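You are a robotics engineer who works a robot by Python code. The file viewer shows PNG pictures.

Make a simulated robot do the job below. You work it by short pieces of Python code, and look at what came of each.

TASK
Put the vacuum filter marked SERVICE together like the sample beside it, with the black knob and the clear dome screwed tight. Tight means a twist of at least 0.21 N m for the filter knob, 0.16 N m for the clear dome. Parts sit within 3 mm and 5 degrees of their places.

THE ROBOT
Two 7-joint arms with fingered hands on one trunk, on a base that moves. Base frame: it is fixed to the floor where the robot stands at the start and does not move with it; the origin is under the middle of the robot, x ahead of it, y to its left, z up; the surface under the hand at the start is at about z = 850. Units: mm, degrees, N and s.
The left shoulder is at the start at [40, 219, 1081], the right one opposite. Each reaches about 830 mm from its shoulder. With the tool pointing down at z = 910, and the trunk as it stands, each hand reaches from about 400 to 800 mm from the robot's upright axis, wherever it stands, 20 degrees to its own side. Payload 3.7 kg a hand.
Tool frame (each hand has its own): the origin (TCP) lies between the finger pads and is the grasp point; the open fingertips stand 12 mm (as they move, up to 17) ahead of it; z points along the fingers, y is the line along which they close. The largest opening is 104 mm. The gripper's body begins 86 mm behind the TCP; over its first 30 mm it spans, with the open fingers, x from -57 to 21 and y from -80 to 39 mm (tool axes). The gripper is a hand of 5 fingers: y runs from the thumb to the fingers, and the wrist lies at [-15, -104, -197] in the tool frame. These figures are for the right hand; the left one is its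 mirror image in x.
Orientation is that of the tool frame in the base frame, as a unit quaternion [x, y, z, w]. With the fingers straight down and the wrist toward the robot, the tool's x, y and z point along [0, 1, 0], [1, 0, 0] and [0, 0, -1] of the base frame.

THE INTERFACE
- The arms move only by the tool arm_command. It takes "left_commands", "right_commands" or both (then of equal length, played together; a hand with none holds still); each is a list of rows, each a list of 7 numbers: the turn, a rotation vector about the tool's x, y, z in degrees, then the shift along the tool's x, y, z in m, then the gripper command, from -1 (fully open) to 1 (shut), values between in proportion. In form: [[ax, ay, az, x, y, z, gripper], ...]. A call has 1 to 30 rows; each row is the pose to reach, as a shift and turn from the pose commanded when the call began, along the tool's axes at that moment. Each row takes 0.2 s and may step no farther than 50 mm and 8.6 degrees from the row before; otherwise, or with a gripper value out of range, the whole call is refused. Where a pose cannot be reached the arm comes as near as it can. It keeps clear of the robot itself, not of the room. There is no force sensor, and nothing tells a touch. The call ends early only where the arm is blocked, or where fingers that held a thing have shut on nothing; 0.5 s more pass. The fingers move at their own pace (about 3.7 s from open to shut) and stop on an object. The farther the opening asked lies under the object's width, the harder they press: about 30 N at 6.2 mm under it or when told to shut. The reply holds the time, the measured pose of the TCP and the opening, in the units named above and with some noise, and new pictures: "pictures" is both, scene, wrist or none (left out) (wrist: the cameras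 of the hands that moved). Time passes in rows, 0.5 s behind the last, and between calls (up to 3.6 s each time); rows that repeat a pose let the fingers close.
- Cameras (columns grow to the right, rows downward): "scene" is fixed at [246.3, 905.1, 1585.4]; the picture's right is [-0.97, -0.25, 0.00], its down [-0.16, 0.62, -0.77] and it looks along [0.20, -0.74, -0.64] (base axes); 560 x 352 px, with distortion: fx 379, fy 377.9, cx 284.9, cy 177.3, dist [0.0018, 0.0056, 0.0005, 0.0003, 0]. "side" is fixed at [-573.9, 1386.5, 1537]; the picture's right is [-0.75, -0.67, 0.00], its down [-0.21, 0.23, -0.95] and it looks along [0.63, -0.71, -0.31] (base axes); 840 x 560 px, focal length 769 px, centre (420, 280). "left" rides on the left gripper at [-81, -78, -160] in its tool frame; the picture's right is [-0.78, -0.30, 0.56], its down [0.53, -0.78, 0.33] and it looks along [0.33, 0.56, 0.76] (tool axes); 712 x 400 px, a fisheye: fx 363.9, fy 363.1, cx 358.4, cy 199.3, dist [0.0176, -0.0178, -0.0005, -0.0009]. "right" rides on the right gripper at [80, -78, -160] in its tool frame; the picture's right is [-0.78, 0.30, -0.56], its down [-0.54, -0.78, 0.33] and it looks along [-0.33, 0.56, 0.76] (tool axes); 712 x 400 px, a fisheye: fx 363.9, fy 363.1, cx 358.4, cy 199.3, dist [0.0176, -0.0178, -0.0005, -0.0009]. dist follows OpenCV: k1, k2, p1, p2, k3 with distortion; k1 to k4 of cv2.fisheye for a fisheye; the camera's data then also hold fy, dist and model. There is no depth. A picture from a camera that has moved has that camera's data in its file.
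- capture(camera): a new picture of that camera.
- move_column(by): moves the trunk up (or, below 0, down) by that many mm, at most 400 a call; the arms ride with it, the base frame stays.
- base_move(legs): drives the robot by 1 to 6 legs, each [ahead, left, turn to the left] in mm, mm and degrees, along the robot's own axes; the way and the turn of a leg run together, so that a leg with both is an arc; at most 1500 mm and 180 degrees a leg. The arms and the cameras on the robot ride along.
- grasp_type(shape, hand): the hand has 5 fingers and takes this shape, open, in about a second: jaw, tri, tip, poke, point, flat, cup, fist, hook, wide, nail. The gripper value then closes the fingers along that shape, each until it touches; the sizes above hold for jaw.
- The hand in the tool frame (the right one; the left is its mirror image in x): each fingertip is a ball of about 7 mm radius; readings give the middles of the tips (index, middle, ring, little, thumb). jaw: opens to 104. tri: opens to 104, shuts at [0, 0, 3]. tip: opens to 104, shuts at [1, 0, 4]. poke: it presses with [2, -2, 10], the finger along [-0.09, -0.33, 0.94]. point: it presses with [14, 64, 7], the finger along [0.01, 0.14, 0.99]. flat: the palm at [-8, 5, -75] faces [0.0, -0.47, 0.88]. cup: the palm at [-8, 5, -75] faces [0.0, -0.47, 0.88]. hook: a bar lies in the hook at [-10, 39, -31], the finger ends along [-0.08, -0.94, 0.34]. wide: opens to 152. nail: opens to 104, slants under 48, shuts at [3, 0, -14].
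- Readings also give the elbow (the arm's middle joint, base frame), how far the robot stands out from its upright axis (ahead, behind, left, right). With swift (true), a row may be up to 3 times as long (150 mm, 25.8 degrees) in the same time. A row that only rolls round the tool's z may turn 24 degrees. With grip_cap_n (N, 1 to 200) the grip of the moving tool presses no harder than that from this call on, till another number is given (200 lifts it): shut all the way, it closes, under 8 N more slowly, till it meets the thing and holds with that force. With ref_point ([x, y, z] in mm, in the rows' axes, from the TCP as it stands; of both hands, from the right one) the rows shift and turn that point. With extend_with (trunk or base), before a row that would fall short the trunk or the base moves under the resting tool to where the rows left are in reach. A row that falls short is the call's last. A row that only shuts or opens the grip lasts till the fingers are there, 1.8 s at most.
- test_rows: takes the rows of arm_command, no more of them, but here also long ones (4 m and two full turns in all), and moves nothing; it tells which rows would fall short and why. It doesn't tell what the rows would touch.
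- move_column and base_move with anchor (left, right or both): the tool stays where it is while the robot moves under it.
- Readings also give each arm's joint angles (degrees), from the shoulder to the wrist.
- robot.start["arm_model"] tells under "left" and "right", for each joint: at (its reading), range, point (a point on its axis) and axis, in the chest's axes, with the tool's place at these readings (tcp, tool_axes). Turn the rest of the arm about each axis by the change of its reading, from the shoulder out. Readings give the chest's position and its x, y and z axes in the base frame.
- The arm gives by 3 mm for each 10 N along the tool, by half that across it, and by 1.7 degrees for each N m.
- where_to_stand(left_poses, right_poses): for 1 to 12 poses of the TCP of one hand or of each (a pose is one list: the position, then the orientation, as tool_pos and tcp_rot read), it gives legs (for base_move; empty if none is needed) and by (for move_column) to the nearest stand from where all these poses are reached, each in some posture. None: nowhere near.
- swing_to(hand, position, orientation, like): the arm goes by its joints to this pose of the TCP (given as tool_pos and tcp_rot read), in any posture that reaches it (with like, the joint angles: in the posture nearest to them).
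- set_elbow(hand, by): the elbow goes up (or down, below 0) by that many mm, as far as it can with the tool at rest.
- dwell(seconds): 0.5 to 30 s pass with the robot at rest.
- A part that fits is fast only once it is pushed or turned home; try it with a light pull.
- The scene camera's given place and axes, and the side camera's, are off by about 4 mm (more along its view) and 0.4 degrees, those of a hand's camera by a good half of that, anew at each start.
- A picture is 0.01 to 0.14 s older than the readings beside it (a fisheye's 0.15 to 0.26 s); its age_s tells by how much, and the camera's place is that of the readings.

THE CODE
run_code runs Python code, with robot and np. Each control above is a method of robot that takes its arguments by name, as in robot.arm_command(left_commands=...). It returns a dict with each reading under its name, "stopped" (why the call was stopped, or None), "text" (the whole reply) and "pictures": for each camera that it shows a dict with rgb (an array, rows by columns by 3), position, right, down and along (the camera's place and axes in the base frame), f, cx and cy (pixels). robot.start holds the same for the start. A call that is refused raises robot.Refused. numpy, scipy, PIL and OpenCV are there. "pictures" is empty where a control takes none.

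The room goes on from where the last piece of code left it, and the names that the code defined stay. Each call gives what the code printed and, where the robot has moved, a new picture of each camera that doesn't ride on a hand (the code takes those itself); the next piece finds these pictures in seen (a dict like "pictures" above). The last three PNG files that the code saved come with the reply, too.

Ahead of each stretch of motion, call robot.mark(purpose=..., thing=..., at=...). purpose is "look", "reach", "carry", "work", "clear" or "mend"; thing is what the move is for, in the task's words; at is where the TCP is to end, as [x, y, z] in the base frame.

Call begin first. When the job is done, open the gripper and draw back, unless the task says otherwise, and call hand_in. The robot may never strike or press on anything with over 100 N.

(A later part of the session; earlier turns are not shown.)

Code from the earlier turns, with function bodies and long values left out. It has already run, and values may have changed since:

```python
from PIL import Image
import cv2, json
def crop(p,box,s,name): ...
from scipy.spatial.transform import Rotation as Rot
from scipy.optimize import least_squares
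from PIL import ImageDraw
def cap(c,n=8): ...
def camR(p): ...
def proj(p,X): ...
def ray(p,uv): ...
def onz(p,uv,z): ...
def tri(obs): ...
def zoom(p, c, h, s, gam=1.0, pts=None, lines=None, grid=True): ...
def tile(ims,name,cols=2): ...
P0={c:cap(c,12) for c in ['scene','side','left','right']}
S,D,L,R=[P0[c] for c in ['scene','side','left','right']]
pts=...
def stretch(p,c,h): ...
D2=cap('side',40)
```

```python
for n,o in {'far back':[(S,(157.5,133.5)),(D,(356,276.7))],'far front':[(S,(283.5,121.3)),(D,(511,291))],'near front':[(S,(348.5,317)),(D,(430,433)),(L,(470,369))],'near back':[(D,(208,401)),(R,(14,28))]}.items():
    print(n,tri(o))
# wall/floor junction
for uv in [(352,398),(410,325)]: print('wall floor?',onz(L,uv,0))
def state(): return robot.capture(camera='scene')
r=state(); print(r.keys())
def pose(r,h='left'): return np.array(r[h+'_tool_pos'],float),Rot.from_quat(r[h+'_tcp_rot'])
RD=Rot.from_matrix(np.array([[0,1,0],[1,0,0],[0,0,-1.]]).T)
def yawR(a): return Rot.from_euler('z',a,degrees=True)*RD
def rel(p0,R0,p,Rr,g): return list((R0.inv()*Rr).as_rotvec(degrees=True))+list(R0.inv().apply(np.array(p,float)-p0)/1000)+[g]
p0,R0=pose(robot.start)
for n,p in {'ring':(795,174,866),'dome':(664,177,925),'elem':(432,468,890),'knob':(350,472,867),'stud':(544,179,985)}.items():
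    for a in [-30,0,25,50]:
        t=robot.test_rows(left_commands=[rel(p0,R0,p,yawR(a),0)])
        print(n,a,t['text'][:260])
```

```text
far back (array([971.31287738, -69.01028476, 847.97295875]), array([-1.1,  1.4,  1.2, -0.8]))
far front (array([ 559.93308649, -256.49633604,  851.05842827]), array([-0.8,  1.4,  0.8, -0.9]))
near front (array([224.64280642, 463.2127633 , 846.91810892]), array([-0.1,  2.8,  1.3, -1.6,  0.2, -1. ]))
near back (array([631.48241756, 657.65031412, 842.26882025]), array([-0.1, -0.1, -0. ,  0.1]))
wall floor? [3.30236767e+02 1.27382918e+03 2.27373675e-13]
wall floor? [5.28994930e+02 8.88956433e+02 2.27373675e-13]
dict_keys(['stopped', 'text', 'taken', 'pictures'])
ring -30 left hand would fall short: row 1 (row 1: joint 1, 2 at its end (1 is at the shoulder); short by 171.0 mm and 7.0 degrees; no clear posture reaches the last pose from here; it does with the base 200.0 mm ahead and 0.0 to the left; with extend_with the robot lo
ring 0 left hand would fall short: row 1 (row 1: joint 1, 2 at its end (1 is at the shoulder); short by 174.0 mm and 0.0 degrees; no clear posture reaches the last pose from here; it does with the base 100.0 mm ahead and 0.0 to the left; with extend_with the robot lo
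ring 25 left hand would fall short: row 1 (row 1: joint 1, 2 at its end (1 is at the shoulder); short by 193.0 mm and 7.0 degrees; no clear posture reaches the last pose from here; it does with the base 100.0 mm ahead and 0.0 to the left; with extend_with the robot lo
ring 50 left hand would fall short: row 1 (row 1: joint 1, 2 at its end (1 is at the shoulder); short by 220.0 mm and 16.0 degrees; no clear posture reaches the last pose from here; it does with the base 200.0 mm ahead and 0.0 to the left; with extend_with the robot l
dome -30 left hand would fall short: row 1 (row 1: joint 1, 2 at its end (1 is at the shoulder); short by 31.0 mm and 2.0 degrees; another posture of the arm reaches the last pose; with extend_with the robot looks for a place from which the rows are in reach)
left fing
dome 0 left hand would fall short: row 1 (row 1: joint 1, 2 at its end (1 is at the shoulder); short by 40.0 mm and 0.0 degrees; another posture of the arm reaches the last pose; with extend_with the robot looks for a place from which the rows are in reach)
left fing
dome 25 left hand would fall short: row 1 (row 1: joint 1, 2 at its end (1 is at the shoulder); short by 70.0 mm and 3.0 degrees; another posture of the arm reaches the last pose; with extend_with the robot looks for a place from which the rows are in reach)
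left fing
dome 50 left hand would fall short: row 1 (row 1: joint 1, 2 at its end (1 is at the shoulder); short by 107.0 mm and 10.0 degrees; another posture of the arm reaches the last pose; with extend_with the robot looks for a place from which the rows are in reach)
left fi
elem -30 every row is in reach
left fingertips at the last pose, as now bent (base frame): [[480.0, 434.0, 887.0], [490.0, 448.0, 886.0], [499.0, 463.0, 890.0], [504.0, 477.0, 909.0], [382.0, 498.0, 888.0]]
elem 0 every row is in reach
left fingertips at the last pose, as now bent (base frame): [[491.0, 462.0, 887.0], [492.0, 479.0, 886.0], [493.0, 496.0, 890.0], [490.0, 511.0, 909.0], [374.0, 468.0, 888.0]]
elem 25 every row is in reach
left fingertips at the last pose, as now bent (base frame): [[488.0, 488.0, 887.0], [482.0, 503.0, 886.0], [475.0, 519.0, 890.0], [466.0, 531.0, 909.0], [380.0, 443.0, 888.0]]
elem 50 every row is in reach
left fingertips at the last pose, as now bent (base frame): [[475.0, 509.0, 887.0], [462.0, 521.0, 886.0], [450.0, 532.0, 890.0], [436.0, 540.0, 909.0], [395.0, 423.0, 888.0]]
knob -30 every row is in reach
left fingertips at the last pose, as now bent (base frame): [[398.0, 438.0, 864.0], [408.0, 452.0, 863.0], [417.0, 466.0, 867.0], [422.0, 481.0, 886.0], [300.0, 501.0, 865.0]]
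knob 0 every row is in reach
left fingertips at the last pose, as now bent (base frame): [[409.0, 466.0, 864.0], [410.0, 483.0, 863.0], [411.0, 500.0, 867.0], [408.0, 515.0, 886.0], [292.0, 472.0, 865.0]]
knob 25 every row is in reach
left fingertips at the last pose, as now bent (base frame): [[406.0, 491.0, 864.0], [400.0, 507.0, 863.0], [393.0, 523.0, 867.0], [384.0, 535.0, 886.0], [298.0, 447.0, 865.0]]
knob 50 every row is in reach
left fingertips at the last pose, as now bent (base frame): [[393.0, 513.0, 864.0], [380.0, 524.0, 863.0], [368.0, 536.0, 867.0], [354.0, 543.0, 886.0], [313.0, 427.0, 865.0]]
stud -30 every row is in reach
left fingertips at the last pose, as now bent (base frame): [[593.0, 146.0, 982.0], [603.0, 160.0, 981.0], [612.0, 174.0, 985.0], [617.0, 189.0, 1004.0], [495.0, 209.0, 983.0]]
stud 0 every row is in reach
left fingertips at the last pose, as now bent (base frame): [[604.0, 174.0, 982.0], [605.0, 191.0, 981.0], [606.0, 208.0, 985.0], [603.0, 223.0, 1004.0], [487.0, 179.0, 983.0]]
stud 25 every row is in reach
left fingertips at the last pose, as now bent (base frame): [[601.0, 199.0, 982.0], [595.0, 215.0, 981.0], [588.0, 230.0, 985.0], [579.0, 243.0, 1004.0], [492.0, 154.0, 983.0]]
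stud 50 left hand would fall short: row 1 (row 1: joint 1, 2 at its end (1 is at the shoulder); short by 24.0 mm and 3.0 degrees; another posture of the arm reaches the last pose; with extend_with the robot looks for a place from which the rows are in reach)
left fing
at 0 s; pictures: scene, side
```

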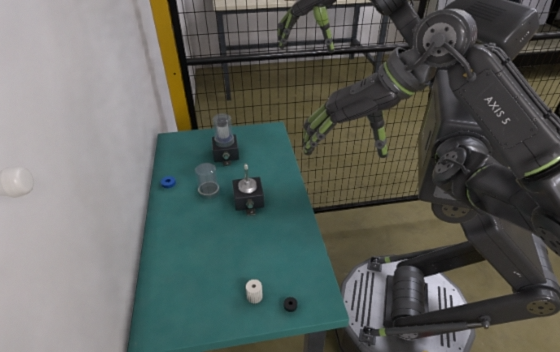

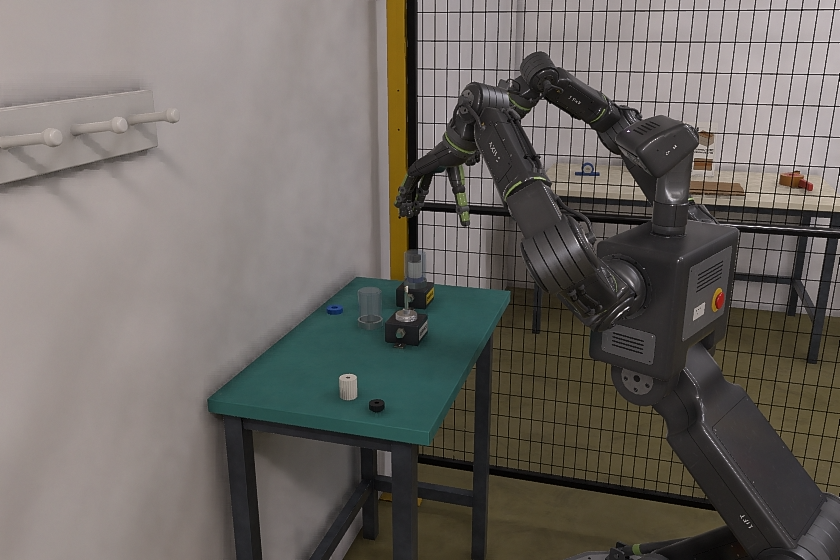

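```python
AM=robot.start['arm_model']
def fk(q,h='left',full=False):
    m=AM[h]; Rm=np.eye(3); t=np.zeros(3); Ps=[];Ax=[]
    for i in range(7):
        a=np.array(m['axis'][i]); a=a/np.linalg.norm(a); pt=np.array(m['point'][i])
        Ps.append(Rm@pt+t); Ax.append(Rm@a)
        th=np.radians(q[i]-m['at'][i]); K=np.array([[0,-a[2],a[1]],[a[2],0,-a[0]],[-a[1],a[0],0]])
        Ri=np.eye(3)+np.sin(th)*K+(1-np.cos(th))*K@K
        t=t+Rm@(pt-Ri@pt); Rm=Rm@Ri
    p=Rm@np.array(m['tcp'])+t; T=Rm@np.array(m['tool_axes']).T
    return (p,T,np.array(Ps),np.array(Ax)) if full else (p,T)
def ik(p,T,q0,h='left',it=60,cen=0.0,mar=3):
    lim=np.array(AM[h]['range']); q=np.array(q0,float); mid=lim.mean(1); half=(lim[:,1]-lim[:,0])/2
    for k in range(it):
        pp,TT,Ps,Ax=fk(q,h,True)
        e=np.r_[(p-pp)/300,cv2.Rodrigues(T@TT.T)[0].ravel()]
        if np.linalg.norm(e)<1e-3 and (k>4 or cen==0): break
        J=np.vstack([np.cross(Ax,pp-Ps).T/300,Ax.T])
        Ji=J.T@np.linalg.inv(J@J.T+1e-3*np.eye(6)); dq=Ji@e
        if cen and k<5: dq+=(np.eye(7)-Ji@J)@(-cen*((q-mid)/half)**5)
        dq=np.degrees(dq); dq*=min(1,15/np.abs(dq).max())
        q=np.clip(q+dq,lim[:,0]+mar,lim[:,1]-mar)
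    return q,np.linalg.norm(e)
def tochest(p,Rr,st): # st = x,y,heading,z
    H=Rot.from_euler('z',-st[2],degrees=True)
    return H.apply(np.array(p,float)-[st[0],st[1],st[3]]),(H*Rr).as_matrix()
rng=np.random.default_rng(0)
def sols(p,Rr,st,h='left',n=30):
    lim=np.array(AM[h]['range']); pc,T=tochest(p,Rr,st); out=[]
    for i in range(n):
        q,e=ik(pc,T,rng.uniform(lim[:,0],lim[:,1]),h)
        if e<2e-3: out.append(q)
    return out
np.set_printoptions(suppress=True,precision=2,linewidth=170)
st=(120,0,0,1080)
for n,p,a in [('ring',(795,174,866),0),('stud',(544,179,985),0),('knob',(350,472,867),25)]:
    print(n)
    for q in sorted(sols(p,yawR(a),st),key=lambda q:fk(q,'left',True)[2][3][2]): print(q.round(0),fk(q,'left',True)[2][3].round(0))
# base disc edge
for uv in [(340,300),(372,263),(410,258),(460,290)]: print('scene',onz(S,uv,200).round(0),onz(S,uv,100).round(0))
for uv in [(609,330),(640,265),(700,246)]: print('L',onz(L,uv,200).round(0),onz(L,uv,100).round(0))
```

```text
ring
[ 56.  -2.  -2.  67.  -1. -86.   3.] [ 314.  204. -159.]
[  59.   11.  -25.   67. -161.   84. -162.] [ 318.  271. -143.]
[  59.   11.  -25.   67. -161.   84. -162.] [ 318.  271. -143.]
[ 66.  20. -45.  67.  35. -78.  29.] [ 322.  314. -109.]
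[  75.   26.  -65.   67. -131.   71. -143.] [325. 342. -65.]
[  85.   29.  -84.   67. -120.   63. -137.] [327. 352. -22.]
[ 113.   17. -144.   67.  -77.   32. -131.] [328. 297. 109.]
stud
[  70.   45.  -43.  129.   60. -112.   63.] [267. 430. -64.]
[  70.   45.  -43.  129.   60. -112.   63.] [267. 430. -64.]
[  70.   45.  -43.  129.   60. -112.   63.] [267. 430. -64.]
[  80.   50.  -55.  129.   65. -104.   67.] [254. 451. -25.]
[ 141.   50. -126.  129.   81.  -64.   79.] [186. 448. 164.]
[ 143.   49. -129.  129.   81.  -63.   79.] [183. 445. 171.]
[ 143.   49. -129.  129.   81.  -63.   79.] [183. 444. 172.]
[ 153.   41. -142.  129.  -96.   52.  -99.] [165. 417. 214.]
[-22. 144.  31. 129.  87. -45.  82.] [154. 395. 239.]
[-22. 144.  31. 129. -93.  45. -98.] [154. 395. 239.]
[-22. 144.  31. 129. -93.  45. -98.] [154. 395. 239.]
knob
[ -16.   29.   66.  141.   50. -112.    6.] [ -24.  387. -260.]
[ -16.   29.   66.  141.   50. -112.    6.] [ -24.  387. -260.]
[-39.  37.  68. 141.  58. -94.  20.] [-105.  424. -192.]
scene [250.  -3. 200.] [251. -69. 100.]
scene [ 139. -227.  200.] [ 131. -308.  100.]
scene [ -26. -299.  200.] [ -46. -386.  100.]
scene [-231. -179.  200.] [-265. -258.  100.]
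L [156. 218. 200.] [152. 211. 100.]
L [272.  37. 200.] [279.  15. 100.]
L [ 202. -171.  200.] [ 202. -211.  100.]
at 0 s; pictures: none, as the robot has not moved
```

```python
def rollrange(p,st,q0,a0=0,h='left',mar=5):
    q,e=ik(*tochest(p,yawR(a0),st),q0,h,cen=.1,mar=mar)
    if e>2e-3: return None
    out=[]
    for sg in (-1,1):
        qq=q.copy(); a=a0
        while abs(a)<300:
            q2,e=ik(*tochest(p,yawR(a+sg*10),st),qq,h,it=25,cen=.03,mar=mar)
            if e>2e-3 or np.abs(q2-qq).max()>35: break
            qq=q2; a+=sg*10
        out.append((a,qq.round(0)))
    return q.round(0),out
qn=[70,45,-60,100,55,-80,50]
for st in [(60,-20,0,1080),(100,-20,0,1080),(60,-20,0,1200),(100,-20,0,1200),(100,-60,0,1200),(100,0,0,1200),(100,40,0,1200)]:
    print(st)
    for n,p,a in [('ring',(795,174,866),0),('elem',(432,468,885),20),('knob',(350,472,867),20),('stud',(544,179,990),0)]:
        print('  ',n,rollrange(p,st,qn,a))
```

```text
(60, -20, 0, 1080)
   ring (array([ 80.,  15., -64.,  37.,  53., -61.,  21.]), [(-20, array([ 82.,  13., -58.,  27.,  67., -59., -12.])), (40, array([ 86.,  -1., -70.,  13.,  38., -70.,  59.]))])
   elem (array([ 52., 107., -60., 120.,  69., -51.,  48.]), [(-100, array([  68.,   78.,  -61.,   71.,  120., -105., -102.])), (80, array([  54.,   85.,  -52.,  119.,   53., -107.,  107.]))])
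   knob (array([ 50., 123., -72., 130.,  66., -35.,  49.]), [(-120, array([  74.,   89.,  -76.,   85.,  122., -107., -120.])), (100, array([  54.,   94.,  -59.,  128.,   62., -110.,  131.]))])
   stud (array([ 82.,  50., -58., 116.,  63., -97.,  57.]), [(-120, array([  85.,   37.,  -60.,   69.,  116., -110.,  -76.])), (20, array([  86.,   45.,  -64.,  116.,   59., -109.,   78.]))])
(100, -20, 0, 1080)
   ring (array([ 76.,  25., -65.,  59.,  51., -68.,  32.]), [(-50, array([ 81.,  17., -55.,  26.,  84., -70., -49.])), (60, array([ 83.,   3., -69.,  30.,  32., -90.,  83.]))])
   elem (array([ 52., 116., -64., 126.,  70., -45.,  48.]), [(-110, array([  71.,   84.,  -68.,   78.,  122., -107., -110.])), (80, array([  51.,   93.,  -52.,  127.,   57., -102.,  111.]))])
   knob (array([ 50., 132., -77., 134.,  66., -29.,  47.]), [(-130, array([  77.,   94.,  -81.,   93.,  120., -110., -127.])), (30, array([ 55., 130., -78., 137.,  58., -39.,  62.]))])
   stud (array([  82.,   53.,  -57.,  125.,   66., -100.,   62.]), [(-120, array([  82.,   42.,  -56.,   82.,  118., -108.,  -69.])), (20, array([  89.,   48.,  -66.,  124.,   64., -110.,   84.]))])
(60, -20, 0, 1200)
   ring (array([ 72.,   9., -64.,  22.,  53., -46.,  16.]), [(-10, array([ 74.,   6., -59.,  13.,  63., -44.,  -7.])), (20, array([ 74.,   3., -70.,  17.,  42., -51.,  44.]))])
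   elem (array([ 39.,  99., -69., 116.,  43., -37.,  68.]), [(-130, array([  58.,   66.,  -65.,   61.,  107., -108., -136.])), (110, array([  48.,   72.,  -62.,  104.,   51., -110.,  138.]))])
   knob (array([ 41., 110., -86., 124.,  22., -28.,  86.]), [(-300, array([ -30.,  122.,  -28.,  129., -155.,   51.,  -31.])), (130, array([  54.,   81.,  -77.,  110.,   65., -106.,  161.]))])
   stud (array([ 66.,  53., -64., 120.,  48., -85.,  61.]), [(-140, array([  78.,   34.,  -69.,   65.,  111., -110., -102.])), (30, array([  69.,   43.,  -67.,  118.,   42., -107.,   89.]))])
(100, -20, 0, 1200)
   ring (array([ 67.,  22., -67.,  51.,  46., -54.,  32.]), [(-40, array([ 70.,  16., -57.,  26.,  82., -54., -43.])), (50, array([ 71.,   4., -68.,  30.,  27., -75.,  81.]))])
   elem (array([ 39., 106., -75., 121.,  36., -32.,  75.]), [(-300, array([ -34.,  127.,  -20.,  125., -144.,   48.,  -35.])), (110, array([  50.,   79.,  -68.,  112.,   54., -106.,  143.]))])
   knob (array([ 47., 115., -96., 127.,  14., -25.,  90.]), [(-300, array([  15.,  108.,  -65.,  134., -157.,   60.,  -51.])), (130, array([  61.,   87.,  -88.,  117.,   65., -102.,  164.]))])
   stud (array([ 64.,  57., -63., 129.,  48., -87.,  65.]), [(-150, array([  78.,   38.,  -72.,   77.,  114., -110., -104.])), (30, array([  69.,   46.,  -69.,  126.,   44., -110.,   95.]))])
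(100, -60, 0, 1200)
   ring (array([ 66.,  26., -66.,  51.,  49., -52.,  27.]), [(-40, array([ 71.,  17., -55.,  19.,  85., -56., -51.])), (60, array([ 74.,   1., -67.,  17.,  27., -73.,  83.]))])
   elem (array([ 39., 107., -76., 114.,  44., -26.,  65.]), [(10, array([ 30., 108., -70., 111.,  57., -16.,  47.])), (130, array([  54.,   77.,  -70.,   98.,   62., -109.,  150.]))])
   knob (array([ 49., 116., -97., 120.,  23., -18.,  80.]), [(-300, array([  10.,  112.,  -63.,  128., -157.,   50.,  -50.])), (140, array([  66.,   88.,  -93.,  108.,   70., -101.,  163.]))])
   stud (array([ 62.,  64., -61., 128.,  51., -81.,  60.]), [(-140, array([  74.,   44.,  -66.,   78.,  113., -110., -100.])), (30, array([  65.,   53.,  -64.,  127.,   44., -106.,   90.]))])
(100, 0, 0, 1200)
   ring (array([ 67.,  20., -68.,  51.,  45., -55.,  34.]), [(-40, array([ 70.,  15., -58.,  28.,  81., -53., -39.])), (50, array([ 72.,   1., -68.,  26.,  26., -74.,  81.]))])
   elem (array([ 38., 105., -74., 125.,  33., -36.,  79.]), [(-300, array([ -36.,  128.,  -16.,  128., -144.,   52.,  -33.])), (110, array([  49.,   77.,  -66.,  114.,   54., -109.,  146.]))])
   knob (array([ 45., 114., -95., 131.,  10., -29.,  95.]), [(-180, array([ 27.,  80., -45., 101., -90., 109.,  19.])), (120, array([  58.,   87.,  -86.,  123.,   60., -102.,  161.]))])
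   stud (array([ 65.,  53., -65., 129.,  47., -90.,  68.]), [(-150, array([  77.,   35.,  -70.,   77.,  113., -110., -102.])), (20, array([  68.,   46.,  -67.,  127.,   43., -106.,   87.]))])
(100, 40, 0, 1200)
   ring (array([ 68.,  15., -69.,  49.,  42., -56.,  38.]), [(-40, array([ 70.,  12., -60.,  29.,  78., -52., -34.])), (40, array([ 71.,   1., -70.,  31.,  27., -72.,  76.]))])
   elem (array([ 37., 102., -72., 131.,  29., -44.,  84.]), [(-300, array([ -41.,  129.,   -8.,  132., -141.,   58.,  -29.])), (90, array([  45.,   77.,  -65.,  125.,   46., -107.,  136.]))])
   knob (array([ 39., 112., -91., 137.,   5., -38., 102.]), [(-170, array([ 26.,  79., -44., 104., -85., 107.,  33.])), (20, array([ 39., 112., -91., 137.,   5., -38., 102.]))])
   stud (array([ 67.,  45., -67., 127.,  45., -95.,  72.]), [(-160, array([  81.,   28.,  -77.,   74.,  115., -110., -107.])), (20, array([  70.,   38.,  -70.,  125.,   42., -110.,   92.]))])
at 0 s; pictures: none, as the robot has not moved
```

```python
tile([zoom(D,(310,500),(110,60),5,.6),zoom(L,(385,350),(60,50),6,.6)],'a.png',1)
tile([zoom(D,(120,125),(70,50),6,.8),zoom(L,(45,170),(45,60),6,.8),zoom(S,(170,110),(40,40),8,.8),zoom(R,(420,130),(70,50),6,.8)],'b.png')
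```

```text
at 0 s; pictures: a.png, b.png
```

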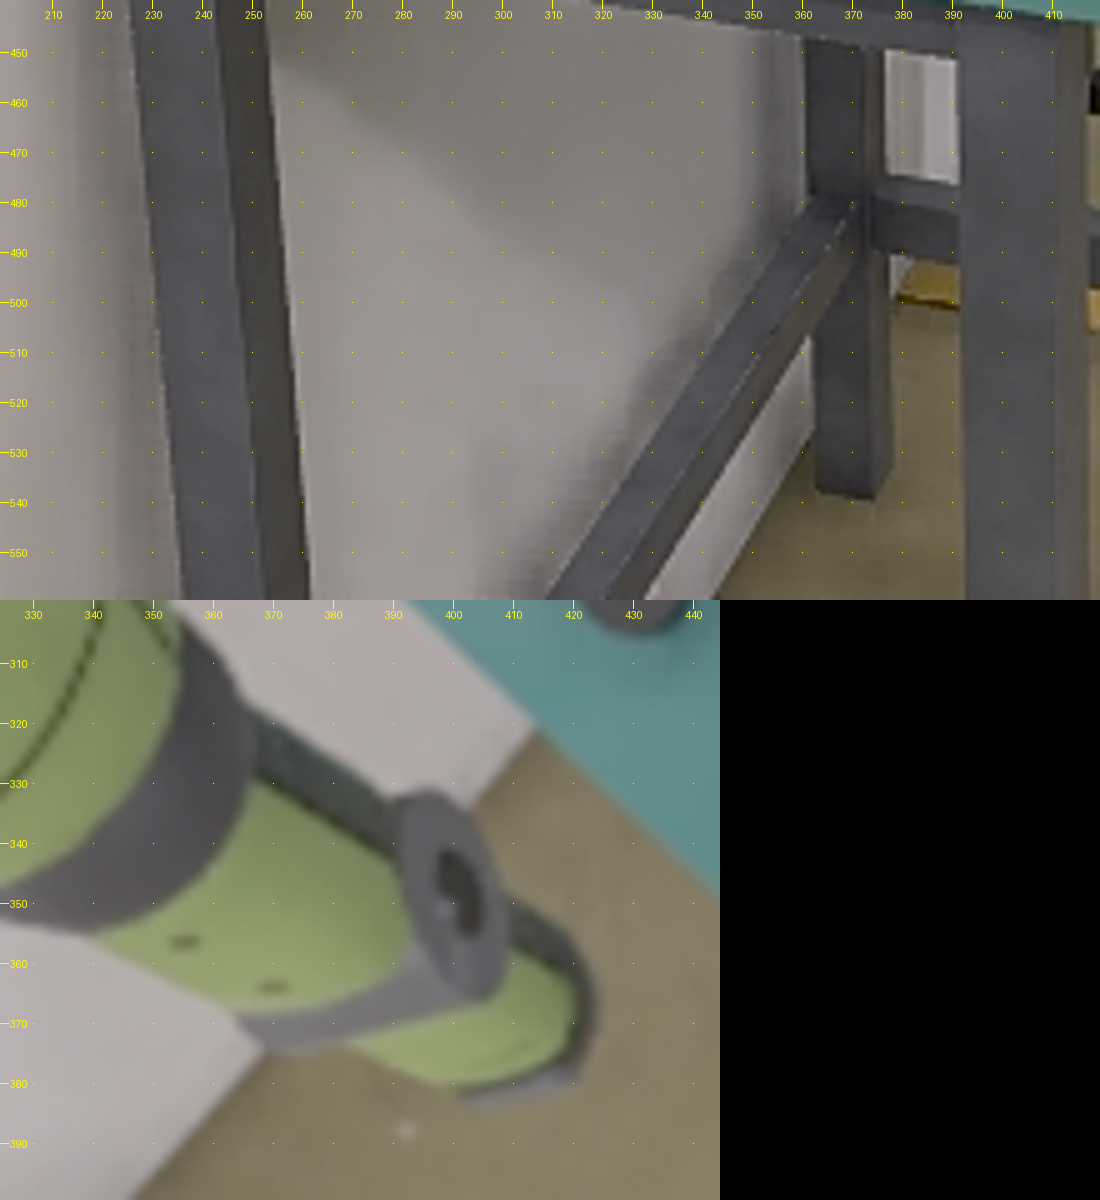

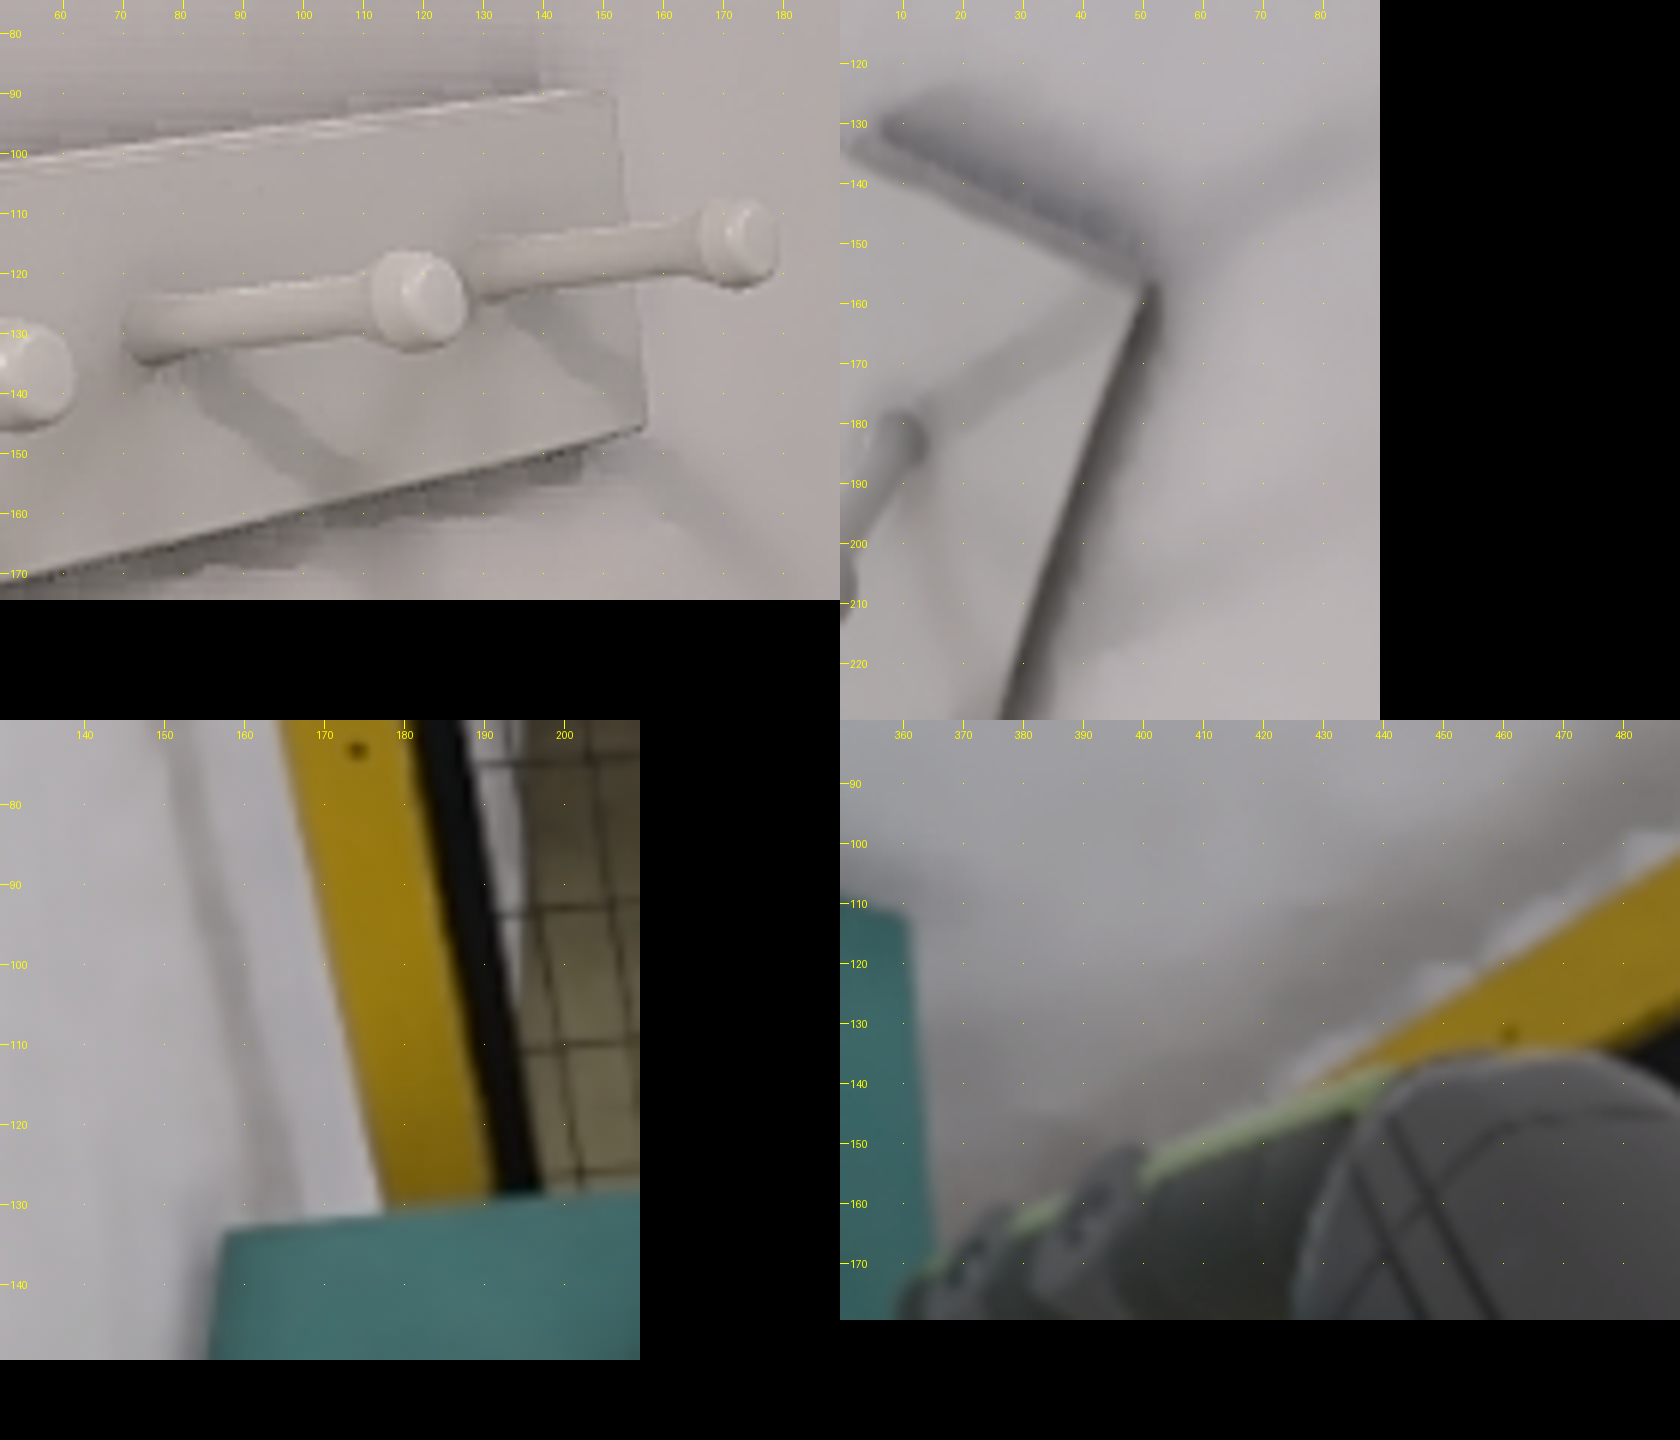

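```python
pts['rack_lo']=[(D,(157,145.3)),(L,(50,157.7))]
pts['rack_hi']=[(D,(151.5,90)),(L,(1,135))]
pts['t_farback']=[(S,(157.3,133.5)),(D,(356,276.5)),(R,(360.7,111.5))]
pts['posthole']=[(S,(174,73.2)),(R,(461,131.7))]
def corr(p,x):
    q=dict(p); M=Rot.from_rotvec(x[3:],degrees=True).as_matrix()@camR(p)
    q['position']=p['position']+camR(p).T@x[:3]; q['right'],q['down'],q['along']=M; return q
names=list(pts); X0=np.array([tri(pts[k])[0] for k in names]); cn=['scene','side','left','right']
sig=np.array([[4,4,6,.4,.4,.4]]*2+[[2.2]*3+[.25]*3]*2)
def res(v):
    C=v[:24].reshape(4,6); X=v[24:].reshape(-1,3); cs={c:corr(P0[c],C[i]) for i,c in enumerate(cn)}
    o=[(C/sig).ravel()]
    for k,x in zip(names,X):
        for p,uv in pts[k]: o.append((proj(cs[p['name']],x)[0]-uv)/.35)
    return np.concatenate(o)
s=least_squares(res,np.r_[np.zeros(24),X0.ravel()],loss='soft_l1')
C0=s.x[:24].reshape(4,6); print(C0); nw=np.array([np.cos(np.radians(25)),np.sin(np.radians(25)),0])
X1=dict(zip(names,s.x[24:].reshape(-1,3)))
for k,x in X1.items(): print(k,x,round(x@nw,1))
print(np.abs(s.fun[24:]).mean()*.35)
cs={c:corr(P0[c],C0[i]) for i,c in enumerate(cn)}
for c,uv in [('side',(362,526)),('side',(342.3,559)),('left',(413.5,321.5)),('left',(346,399))]:
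    x=onz(cs[c],uv,0); print('wall',x,x@nw)
for uv in [(14,28),(360.7,111.5)]:
    x=onz(cs['right'],uv,850); print('edge',x,x@nw)
```

```text
[[-1.19  1.4  -1.12  0.36 -0.    0.07]
 [ 2.2   1.52  2.36  0.04 -0.02 -0.19]
 [-0.13  0.38 -0.87  0.02  0.   -0.1 ]
 [ 0.3  -0.72  0.33  0.1  -0.05 -0.04]]
studtop [545.72 178.36 974.71] 570.0
ringtop [797.84 172.8  860.41] 796.1
dometop [665.4  176.92 935.49] 677.8
domecol [666.22 176.78 863.46] 678.5
bosstop [545.27 179.09 909.08] 569.9
c_fl [494.19 197.18 895.59] 531.2
c_bl [564.61 229.3  895.7 ] 608.6
c_fr [526.67 128.12 896.25] 531.5
c_br [597.44 159.97 894.85] 609.1
elemtop [431.23 469.59 888.7 ] 589.3
knobtop [349.28 473.4  863.8 ] 516.6
s_knobtop [687.21  -7.71 976.88] 619.6
rack_lo [ 582.74  730.32 1349.28] 836.8
rack_hi [ 581.42  730.05 1436.73] 835.5
t_farback [965.9  -62.17 847.12] 849.1
posthole [ 969.09 -249.7   988.39] 772.8
0.12245575705575922
wall [969.01 -59.03   0.  ] 853.2710228740469
wall [897.64  93.26   0.  ] 852.9523919797699
wall [534.95 870.36   0.  ] 852.6559588675283
wall [ 334.43 1309.46    0.  ] 856.4953043580464
edge [628.94 648.97 850.  ] 844.2788682984929
edge [964.65 -60.9  850.  ] 848.5305385142228
at 0 s; pictures: none, as the robot has not moved
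```

```python
for i in range(4):
    print([robot.capture(camera=c)['pictures'][c]['position'] for c in ['left','right']])
print(robot.capture(camera='left')['text'])
for st in [(160,-100,0,1200),(170,-120,0,1200),(180,-120,0,1200),(170,-60,0,1200),(170,-120,0,1220)]:
    print(st)
    for n,p,a in [('ring',(798,173,864),75),('elem',(431,470,885),45),('knob',(349,473,865),50),('stud',(545,179,990),0),('stud',(545,179,1030),0),('stud',(545,179,925),0),('dome',(666,177,920),20)]:
        print('  ',n,rollrange(p,st,qn,a))
```

```text
[array([ 199.5,  300.4, 1378.8]), array([ 345.4,  112.3, 1407.6])]
[array([ 199.5,  300.4, 1378.8]), array([ 345.4,  112.3, 1407.6])]
[array([ 199.5,  300.4, 1378.8]), array([ 345.4,  112.3, 1407.6])]
[array([ 199.5,  300.4, 1378.8]), array([ 345.4,  112.3, 1407.6])]
taken
(160, -100, 0, 1200)
   ring (array([ 67.,  17., -66.,  47.,  27., -94., 101.]), [(-65, array([ 70.,  25., -60.,  24., 101., -71., -78.])), (95, array([ 74.,   1., -64.,  14.,  27., -92., 109.]))])
   elem (array([ 41., 113., -84., 119.,  32., -36.,  96.]), [(-115, array([ 11.,  78., -16.,  63., -73., 108.,  44.])), (155, array([  52.,   85.,  -71.,   93.,   75., -107.,  163.]))])
   knob (array([  47.,  120., -101.,  123.,   14.,  -33.,  111.]), [(-290, array([  36.,  116.,  -90.,  126., -157.,   49.,  -53.])), (150, array([ 57.,  98., -88., 107.,  73., -94., 163.]))])
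   stud (array([ 56.,  81., -58., 139.,  54., -73.,  60.]), [(-140, array([  68.,   56.,  -61.,   93.,  116., -109.,  -98.])), (0, array([ 56.,  81., -58., 139.,  54., -73.,  60.]))])
   stud (array([ 62.,  80., -54., 139.,  63., -79.,  58.]), [(-130, array([  70.,   59.,  -57.,   94.,  119., -108.,  -87.])), (0, array([ 62.,  80., -54., 139.,  63., -79.,  58.]))])
   stud (array([ 47.,  79., -63., 136.,  40., -66.,  65.]), [(-160, array([  68.,   52.,  -72.,   89.,  108., -110., -119.])), (40, array([  49.,   62.,  -63.,  136.,   34., -106.,  102.]))])
   dome (array([ 57.,  56., -65., 112.,  38., -82.,  73.]), [(-140, array([  75.,   34.,  -73.,   48.,  105., -110., -123.])), (50, array([  59.,   46.,  -66.,  107.,   34., -104.,   98.]))])
(170, -120, 0, 1200)
   ring (array([ 66.,  21., -66.,  53.,  27., -95., 102.]), [(-65, array([ 69.,  29., -61.,  28., 102., -71., -78.])), (95, array([ 70.,  10., -64.,  30.,  27., -98., 111.]))])
   elem (array([ 43., 114., -86., 116.,  34., -32.,  93.]), [(-115, array([ 14.,  79., -21.,  59., -73., 108.,  39.])), (165, array([  54.,   85.,  -73.,   86.,   79., -107.,  166.]))])
   knob (array([  50.,  122., -104.,  120.,   16.,  -29.,  108.]), [(-290, array([  36.,  117.,  -92.,  123., -157.,   44.,  -53.])), (160, array([ 60.,  98., -91., 100.,  78., -95., 165.]))])
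   stud None
   stud None
   stud (array([ 45.,  85., -63., 137.,  41., -61.,  64.]), [(-150, array([  62.,   57.,  -65.,   91.,  109., -108., -113.])), (40, array([  47.,   67.,  -62.,  138.,   34., -102.,  101.]))])
   dome (array([ 56.,  61., -64., 114.,  39., -79.,  72.]), [(-140, array([  74.,   37.,  -72.,   51.,  105., -110., -123.])), (60, array([  59.,   47.,  -65.,  106.,   34., -109.,  105.]))])
(180, -120, 0, 1200)
   ring (array([ 65.,  23., -66.,  57.,  28., -97., 103.]), [(-75, array([ 72.,  24., -62.,  15., 104., -79., -92.])), (105, array([ 72.,   6., -62.,  20.,  27., -99., 117.]))])
   elem (array([ 43., 116., -88., 117.,  32., -31.,  94.]), [(-125, array([ 18.,  82., -31.,  62., -73., 108.,  31.])), (165, array([  54.,   87.,  -75.,   88.,   80., -106.,  166.]))])
   knob (array([  51.,  123., -106.,  120.,   14.,  -28.,  108.]), [(-290, array([  36.,  118.,  -94.,  123., -159.,   43.,  -52.])), (160, array([ 61.,  99., -93., 101.,  78., -94., 165.]))])
   stud None
   stud None
   stud (array([ 44.,  86., -63., 139.,  40., -60.,  65.]), [(-150, array([  61.,   58.,  -64.,   94.,  109., -108., -112.])), (0, array([ 44.,  86., -63., 139.,  40., -60.,  65.]))])
   dome (array([ 55.,  62., -64., 116.,  38., -80.,  73.]), [(-140, array([  73.,   39.,  -71.,   55.,  106., -109., -121.])), (60, array([  58.,   48.,  -65.,  108.,   35., -110.,  106.]))])
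(170, -60, 0, 1200)
   ring (array([ 66.,  14., -67.,  50.,  26., -98., 105.]), [(-75, array([ 71.,  22., -63.,  25., 102., -74., -83.])), (95, array([ 72.,   2., -64.,  23.,  27., -98., 114.]))])
   elem (array([ 40., 114., -84., 127.,  26., -42., 103.]), [(-145, array([ 20.,  82., -33.,  80., -77., 108.,  30.])), (145, array([  50.,   87.,  -71.,  106.,   73., -106.,  165.]))])
   knob (array([  44.,  121., -102.,  131.,    6.,  -40.,  120.]), [(-280, array([  39.,  113.,  -91.,  134., -153.,   64.,  -45.])), (140, array([ 56.,  99., -89., 119.,  67., -94., 166.]))])
   stud None
   stud None
   stud None
   dome (array([ 58.,  52., -67., 115.,  35., -87.,  78.]), [(-150, array([  75.,   31.,  -76.,   53.,  106., -110., -124.])), (50, array([  60.,   41.,  -68.,  108.,   33., -109.,  102.]))])
(170, -120, 0, 1220)
   ring (array([ 64.,  20., -66.,  50.,  26., -93., 102.]), [(-65, array([ 69.,  26., -61.,  22., 103., -71., -82.])), (95, array([ 69.,   8., -64.,  25.,  26., -94., 111.]))])
   elem (array([ 42., 112., -88., 114.,  28., -31.,  98.]), [(-145, array([ 35.,  78., -49.,  62., -83., 110.,  16.])), (165, array([  52.,   84.,  -74.,   84.,   79., -104.,  166.]))])
   knob (array([  50.,  118., -107.,  118.,    9.,  -29.,  115.]), [(-290, array([  44.,  114., -100.,  121., -159.,   46.,  -55.])), (160, array([ 58.,  96., -92.,  98.,  78., -92., 166.]))])
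   stud (array([ 51.,  86., -59., 139.,  51., -66.,  60.]), [(-140, array([  64.,   60.,  -60.,   93.,  114., -108., -102.])), (0, array([ 51.,  86., -59., 139.,  51., -66.,  60.]))])
   stud None
   stud (array([ 42.,  83., -64., 135.,  37., -59.,  66.]), [(-160, array([  63.,   54.,  -69.,   90.,  105., -110., -122.])), (50, array([  45.,   62.,  -63.,  134.,   32., -108.,  109.]))])
   dome (array([ 54.,  60., -65., 113.,  36., -77.,  73.]), [(-140, array([  72.,   36.,  -73.,   49.,  105., -108., -125.])), (60, array([  56.,   46.,  -65.,  105.,   32., -107.,  105.]))])
at 0 s; pictures: none, as the robot has not moved
```

```python
robot.mark(purpose='reach',thing='blue ring of the vacuum filter',at=[798,173,864])
r=robot.grasp_type(shape='tri',hand='left'); print(r['left_fingertips'],r['left_tool_pos'],r['right_tool_pos'])
r=robot.move_column(by=120); print(r['stopped'],r['left_tool_pos'],r['right_tool_pos'])
P1={c:cap(c,6) for c in ['left','right']}
r=robot.base_move(legs=[[152,-90,0]]); print(r['text'])
P2={c:cap(c,8) for c in ['left','right']}
for PP in (P1,P2): print([PP[c]['position'] for c in PP])
im=np.vstack([P2['left']['rgb'],P2['right']['rgb']]); crop(im,(0,0,712,800),1.5,'c.png')
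```

```text
[[-8.5, 57.3, 2.6], [8.9, 59.2, 4.2], [24.7, -8.7, -49.6], [35.7, -9.0, -54.5], [-0.5, -59.6, 2.2]] [277.3, 379.3, 1220.7] [424.0, 30.3, 1248.1]
None [278.5, 379.5, 1339.3] [425.2, 30.5, 1367.8]
time: 5.0
left_tool_pos: [434.0, 291.2, 1338.8]
left_tcp_rot: [0.708, 0.706, -0.001, -0.001]
left_finger_gap: 102.0
left_shape: tri
left_fingertips: [[-8.5, 57.3, 2.6], [8.9, 59.2, 4.2], [24.2, -7.2, -55.0], [37.0, -7.9, -62.0], [0.1, -60.2, 2.0]]
left_joint angles: [32.6, 121.5, 17.2, 105.6, 123.3, -91.8, 22.2]
left_elbow: [120.7, 399.4, 1357.4]
right_tool_pos: [580.2, -57.1, 1367.8]
right_tcp_rot: [0.707, 0.707, -0.001, -0.002]
right_finger_gap: 103.9
right_shape: jaw
right_fingertips: [[6.1, 57.8, 3.4], [-10.3, 59.2, 4.8], [-27.5, 59.2, 0.2], [-42.8, 57.5, -18.4], [-0.1, -58.5, 1.8]]
right_joint angles: [135.5, 7.4, -79.1, 72.8, -85.2, 103.9, -113.2]
right_elbow: [410.8, -325.6, 1430.8]
trunk travel left (down, up): [-438.0, 33.0]
robot x, y, heading: [153.0, -87.2, 0.3]
stands out: [503.0, 316.0, 564.0, 308.0]
chest position: [156.4, -85.4, 1201.3]
chest axes: [[1.0, -0.0002, -0.0019], [0.0002, 1.0, -0.001], [0.0019, 0.001, 1.0]]
[array([ 200.6,  299.9, 1498.9]), array([ 347.8,  112.5, 1527.3])]
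[array([ 354.9,  211.9, 1499.3]), array([ 501.7,   24. , 1527.1])]
at 5 s; pictures: scene, side, c.png
```

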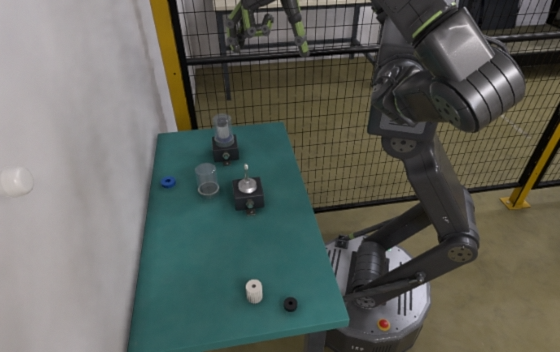

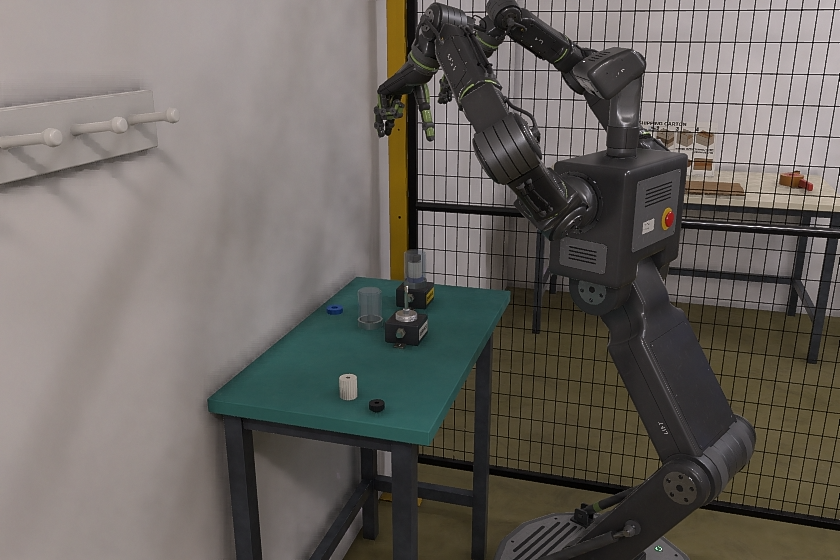

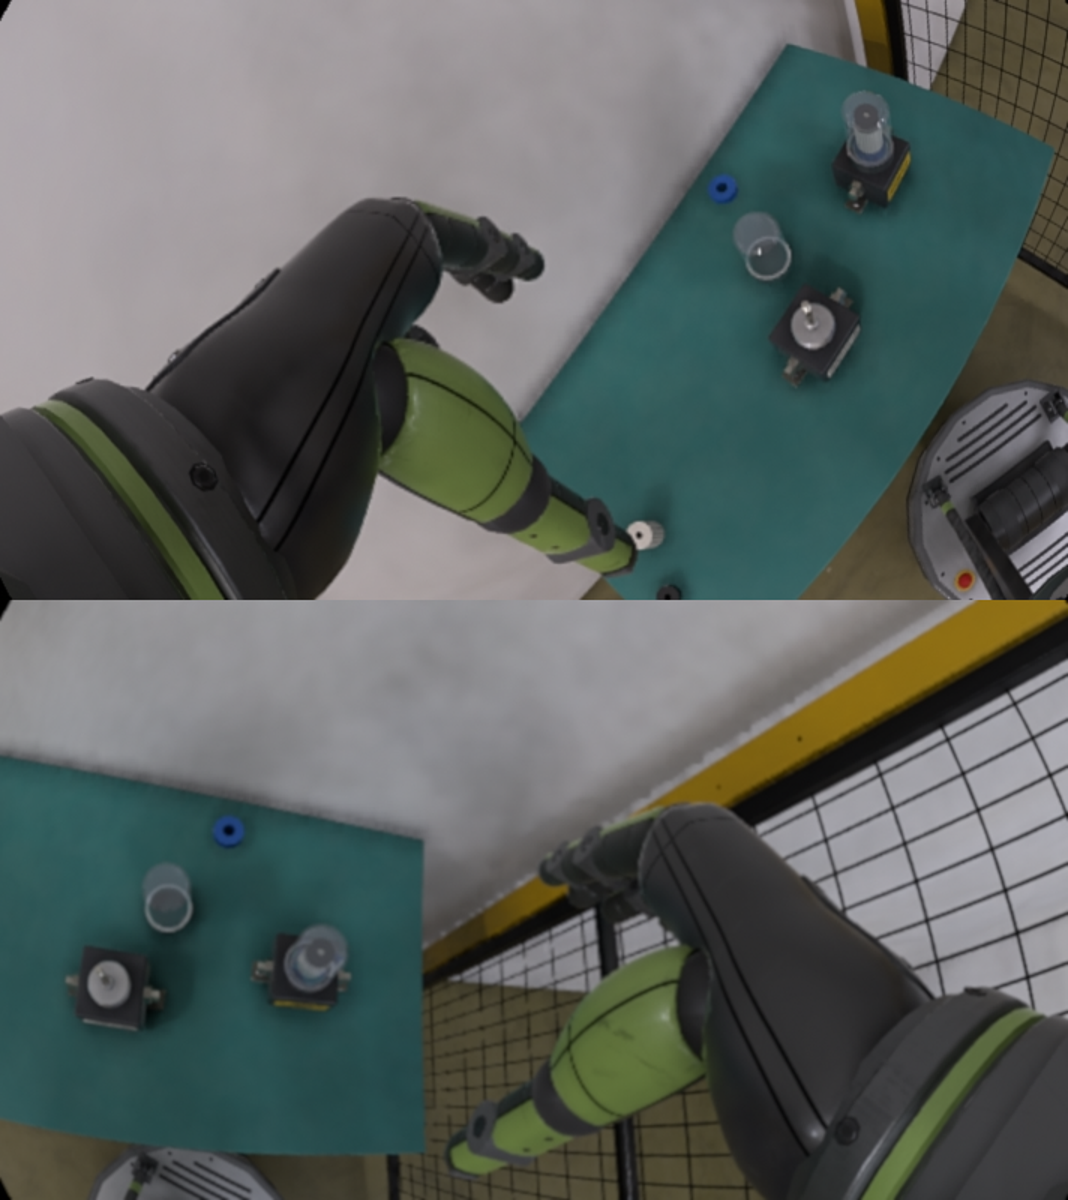

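```python
last=r
ST=(156.4,-85.4,0,1201.3); CH=np.array([156.4,-85.4,1201.3])
q0=np.array(r['left_joint angles'])
tgt=(750,160,1000)
q1,e=ik(*tochest(tgt,yawR(70),ST),[85,30,-75,70,40,-95,100],cen=.05); print(q1,e)
for u in np.linspace(0,1,11):
    p,T,Ps,Ax=fk(q0+(q1-q0)*u,'left',True); print((p+CH).round(0),round((p+CH)@nw),T[:,2].round(2),'elb',(Ps[3]+CH).round(0),'wr',(Ps[5]+CH).round(0))
q2,e=ik(*tochest((798,173,864),yawR(75),ST),q1); print(q2,e,fk(q2,'left',True)[2]+CH)
p0,R0=pose(r)
t=robot.test_rows(left_commands=[rel(p0,R0,tgt,yawR(70),0),rel(p0,R0,(798,173,864),yawR(75),0)]); print(t)
t=robot.test_rows(left_commands=[rel(p0,R0,(520,240,1080),yawR(15),0),rel(p0,R0,tgt,yawR(70),0),rel(p0,R0,(798,173,864),yawR(75),0)]); print(t['text'])
```

```text
[  82.12   27.89  -77.6    75.17   45.78 -110.63  107.41] 4.844635739290184e-05
[ 434.  289. 1342.] 515 [ 0.  0. -1.] elb [ 120.  399. 1357.] wr [ 329.  303. 1540.]
[ 457.  338. 1307.] 557 [-0.01 -0.19 -0.98] elb [ 138.  424. 1312.] wr [ 354.  368. 1502.]
[ 487.  369. 1258.] 597 [-0.02 -0.35 -0.94] elb [ 164.  441. 1268.] wr [ 389.  415. 1454.]
[ 521.  382. 1202.] 634 [-0.05 -0.47 -0.88] elb [ 198.  449. 1228.] wr [ 435.  438. 1400.]
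[ 559.  376. 1145.] 665 [-0.09 -0.55 -0.83] elb [ 239.  447. 1193.] wr [ 489.  438. 1348.]
[ 596.  353. 1092.] 689 [-0.13 -0.58 -0.81] elb [ 284.  435. 1167.] wr [ 545.  413. 1301.]
[ 631.  319. 1047.] 707 [-0.16 -0.55 -0.82] elb [ 331.  415. 1150.] wr [ 597.  367. 1263.]
[ 664.  279. 1014.] 719 [-0.19 -0.48 -0.85] elb [ 377.  386. 1141.] wr [ 642.  304. 1235.]
[693. 238. 994.] 729 [-0.18 -0.36 -0.91] elb [ 419.  351. 1142.] wr [ 676.  229. 1216.]
[722. 198. 988.] 738 [-0.12 -0.2  -0.97] elb [ 455.  309. 1151.] wr [ 695.  148. 1205.]
[ 750.  160. 1000.] 747 [ 0. -0. -1.] elb [ 484.  263. 1167.] wr [ 700.   67. 1197.]
[ 72.8   15.5  -81.59  44.32  40.06 -90.67 106.52] 0.0006038143564115602 [[ 196.3    63.2  1202.2 ]
 [ 196.32  131.7  1202.31]
 [ 283.93  157.18 1175.22]
 [ 494.28  197.57 1113.34]
 [ 583.95  170.46 1093.36]
 [ 756.24   75.95 1061.21]
 [ 764.79  107.97 1017.34]]
{'stopped': None, 'text': 'left hand would fall short: row 1, 2 (row 1: joint 1, 2 at its end (1 is at the shoulder); short by 52.0 mm and 8.0 degrees; another posture of the arm reaches the last pose; with extend_with the robot looks for a place from which the rows are in reach)\nleft fingertips at the last pose, as now bent (base frame): [[819.0, 228.0, 864.0], [803.0, 233.0, 863.0], [771.0, 174.0, 922.0], [760.0, 175.0, 929.0], [781.0, 116.0, 865.0]]', 'left hand would fall short': 'row 1, 2 (row 1: joint 1, 2 at its end (1 is at the shoulder); short by 52.0 mm and 8.0 degrees; another posture of the arm reaches the last pose; with extend_with the robot looks for a place from which the rows are in reach)', 'left fingertips at the last pose, as now bent (base frame)': [[819.0, 228.0, 864.0], [803.0, 233.0, 863.0], [771.0, 174.0, 922.0], [760.0, 175.0, 929.0], [781.0, 116.0, 865.0]], 'pictures': {}}
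left hand would fall short: row 2, 3 (row 2: joint 1, 2 at its end (1 is at the shoulder); short by 44.0 mm and 10.0 degrees; another posture of the arm reaches the last pose; with extend_with the robot looks for a place from which the rows are in reach)
left fingertips at the last pose, as now bent (base frame): [[819.0, 228.0, 864.0], [803.0, 233.0, 863.0], [771.0, 174.0, 922.0], [760.0, 175.0, 929.0], [781.0, 116.0, 865.0]]
at 5 s; pictures: scene, side
```

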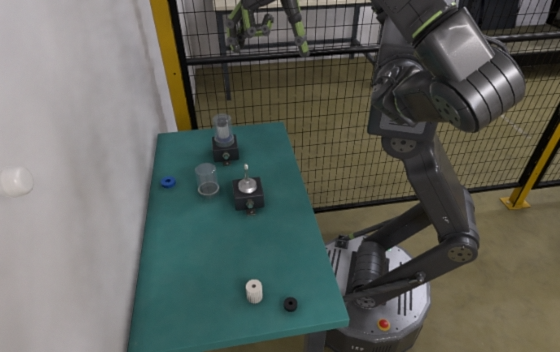

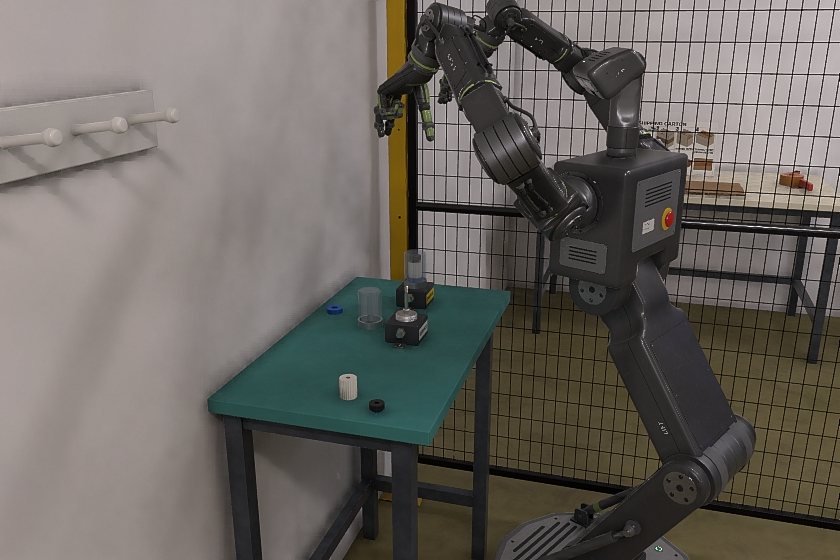

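```python
tgt=(745,170,1005)
q1,e=ik(*tochest(tgt,yawR(60),ST),[85,30,-80,70,40,-95,100],cen=.05); print(q1,e)
last=robot.swing_to(hand='left',position=list(tgt),orientation=list(yawR(60).as_quat()),like=list(q1))
def yawof(Rr):
    y=Rr.apply([0,1,0]); return np.degrees(np.arctan2(y[1],y[0]))
def show(r):
    p,Rr=pose(r); print('t',r['time'],'stop',r['stopped'],'p',p,'yaw %.1f'%yawof(Rr),'z',Rr.apply([0,0,1]).round(4)*57.3,'gap',r['left_finger_gap'],'\n tips',[r['left_fingertips'][i] for i in (0,1,4)],'q',r['left_joint angles'],'elb',r['left_elbow'],'chest',r['chest position'])
show(last)
V={}
def look(n,k=8):
    p=cap('left',k); p['r']=last; V[n]=p
    t,Rr=pose(last); print(' cam in tool',Rr.inv().apply(p['position']-t)); return p
p=look('r0'); crop(p,(0,0,712,400),2,'a.png')
```

```text
[  83.68   33.59  -80.08   82.43   47.63 -105.27  101.26] 3.8692380778196464e-05
t 9.2 stop None p [ 744.7  170.  1005.4] yaw 60.1 z [  0.05  -0.25 -57.3 ] gap 102.0 
 tips [[-8.5, 57.3, 2.6], [8.9, 59.2, 4.2], [0.1, -60.2, 2.0]] q [87.6, 33.8, -85.8, 82.5, 51.8, -103.0, 103.7] elb [469.7, 294.2, 1194.7] chest [157.0, -85.1, 1202.9]
 cam in tool [ -78.44  -77.52 -160.51]
at 9 s; pictures: scene, side, a.png
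```

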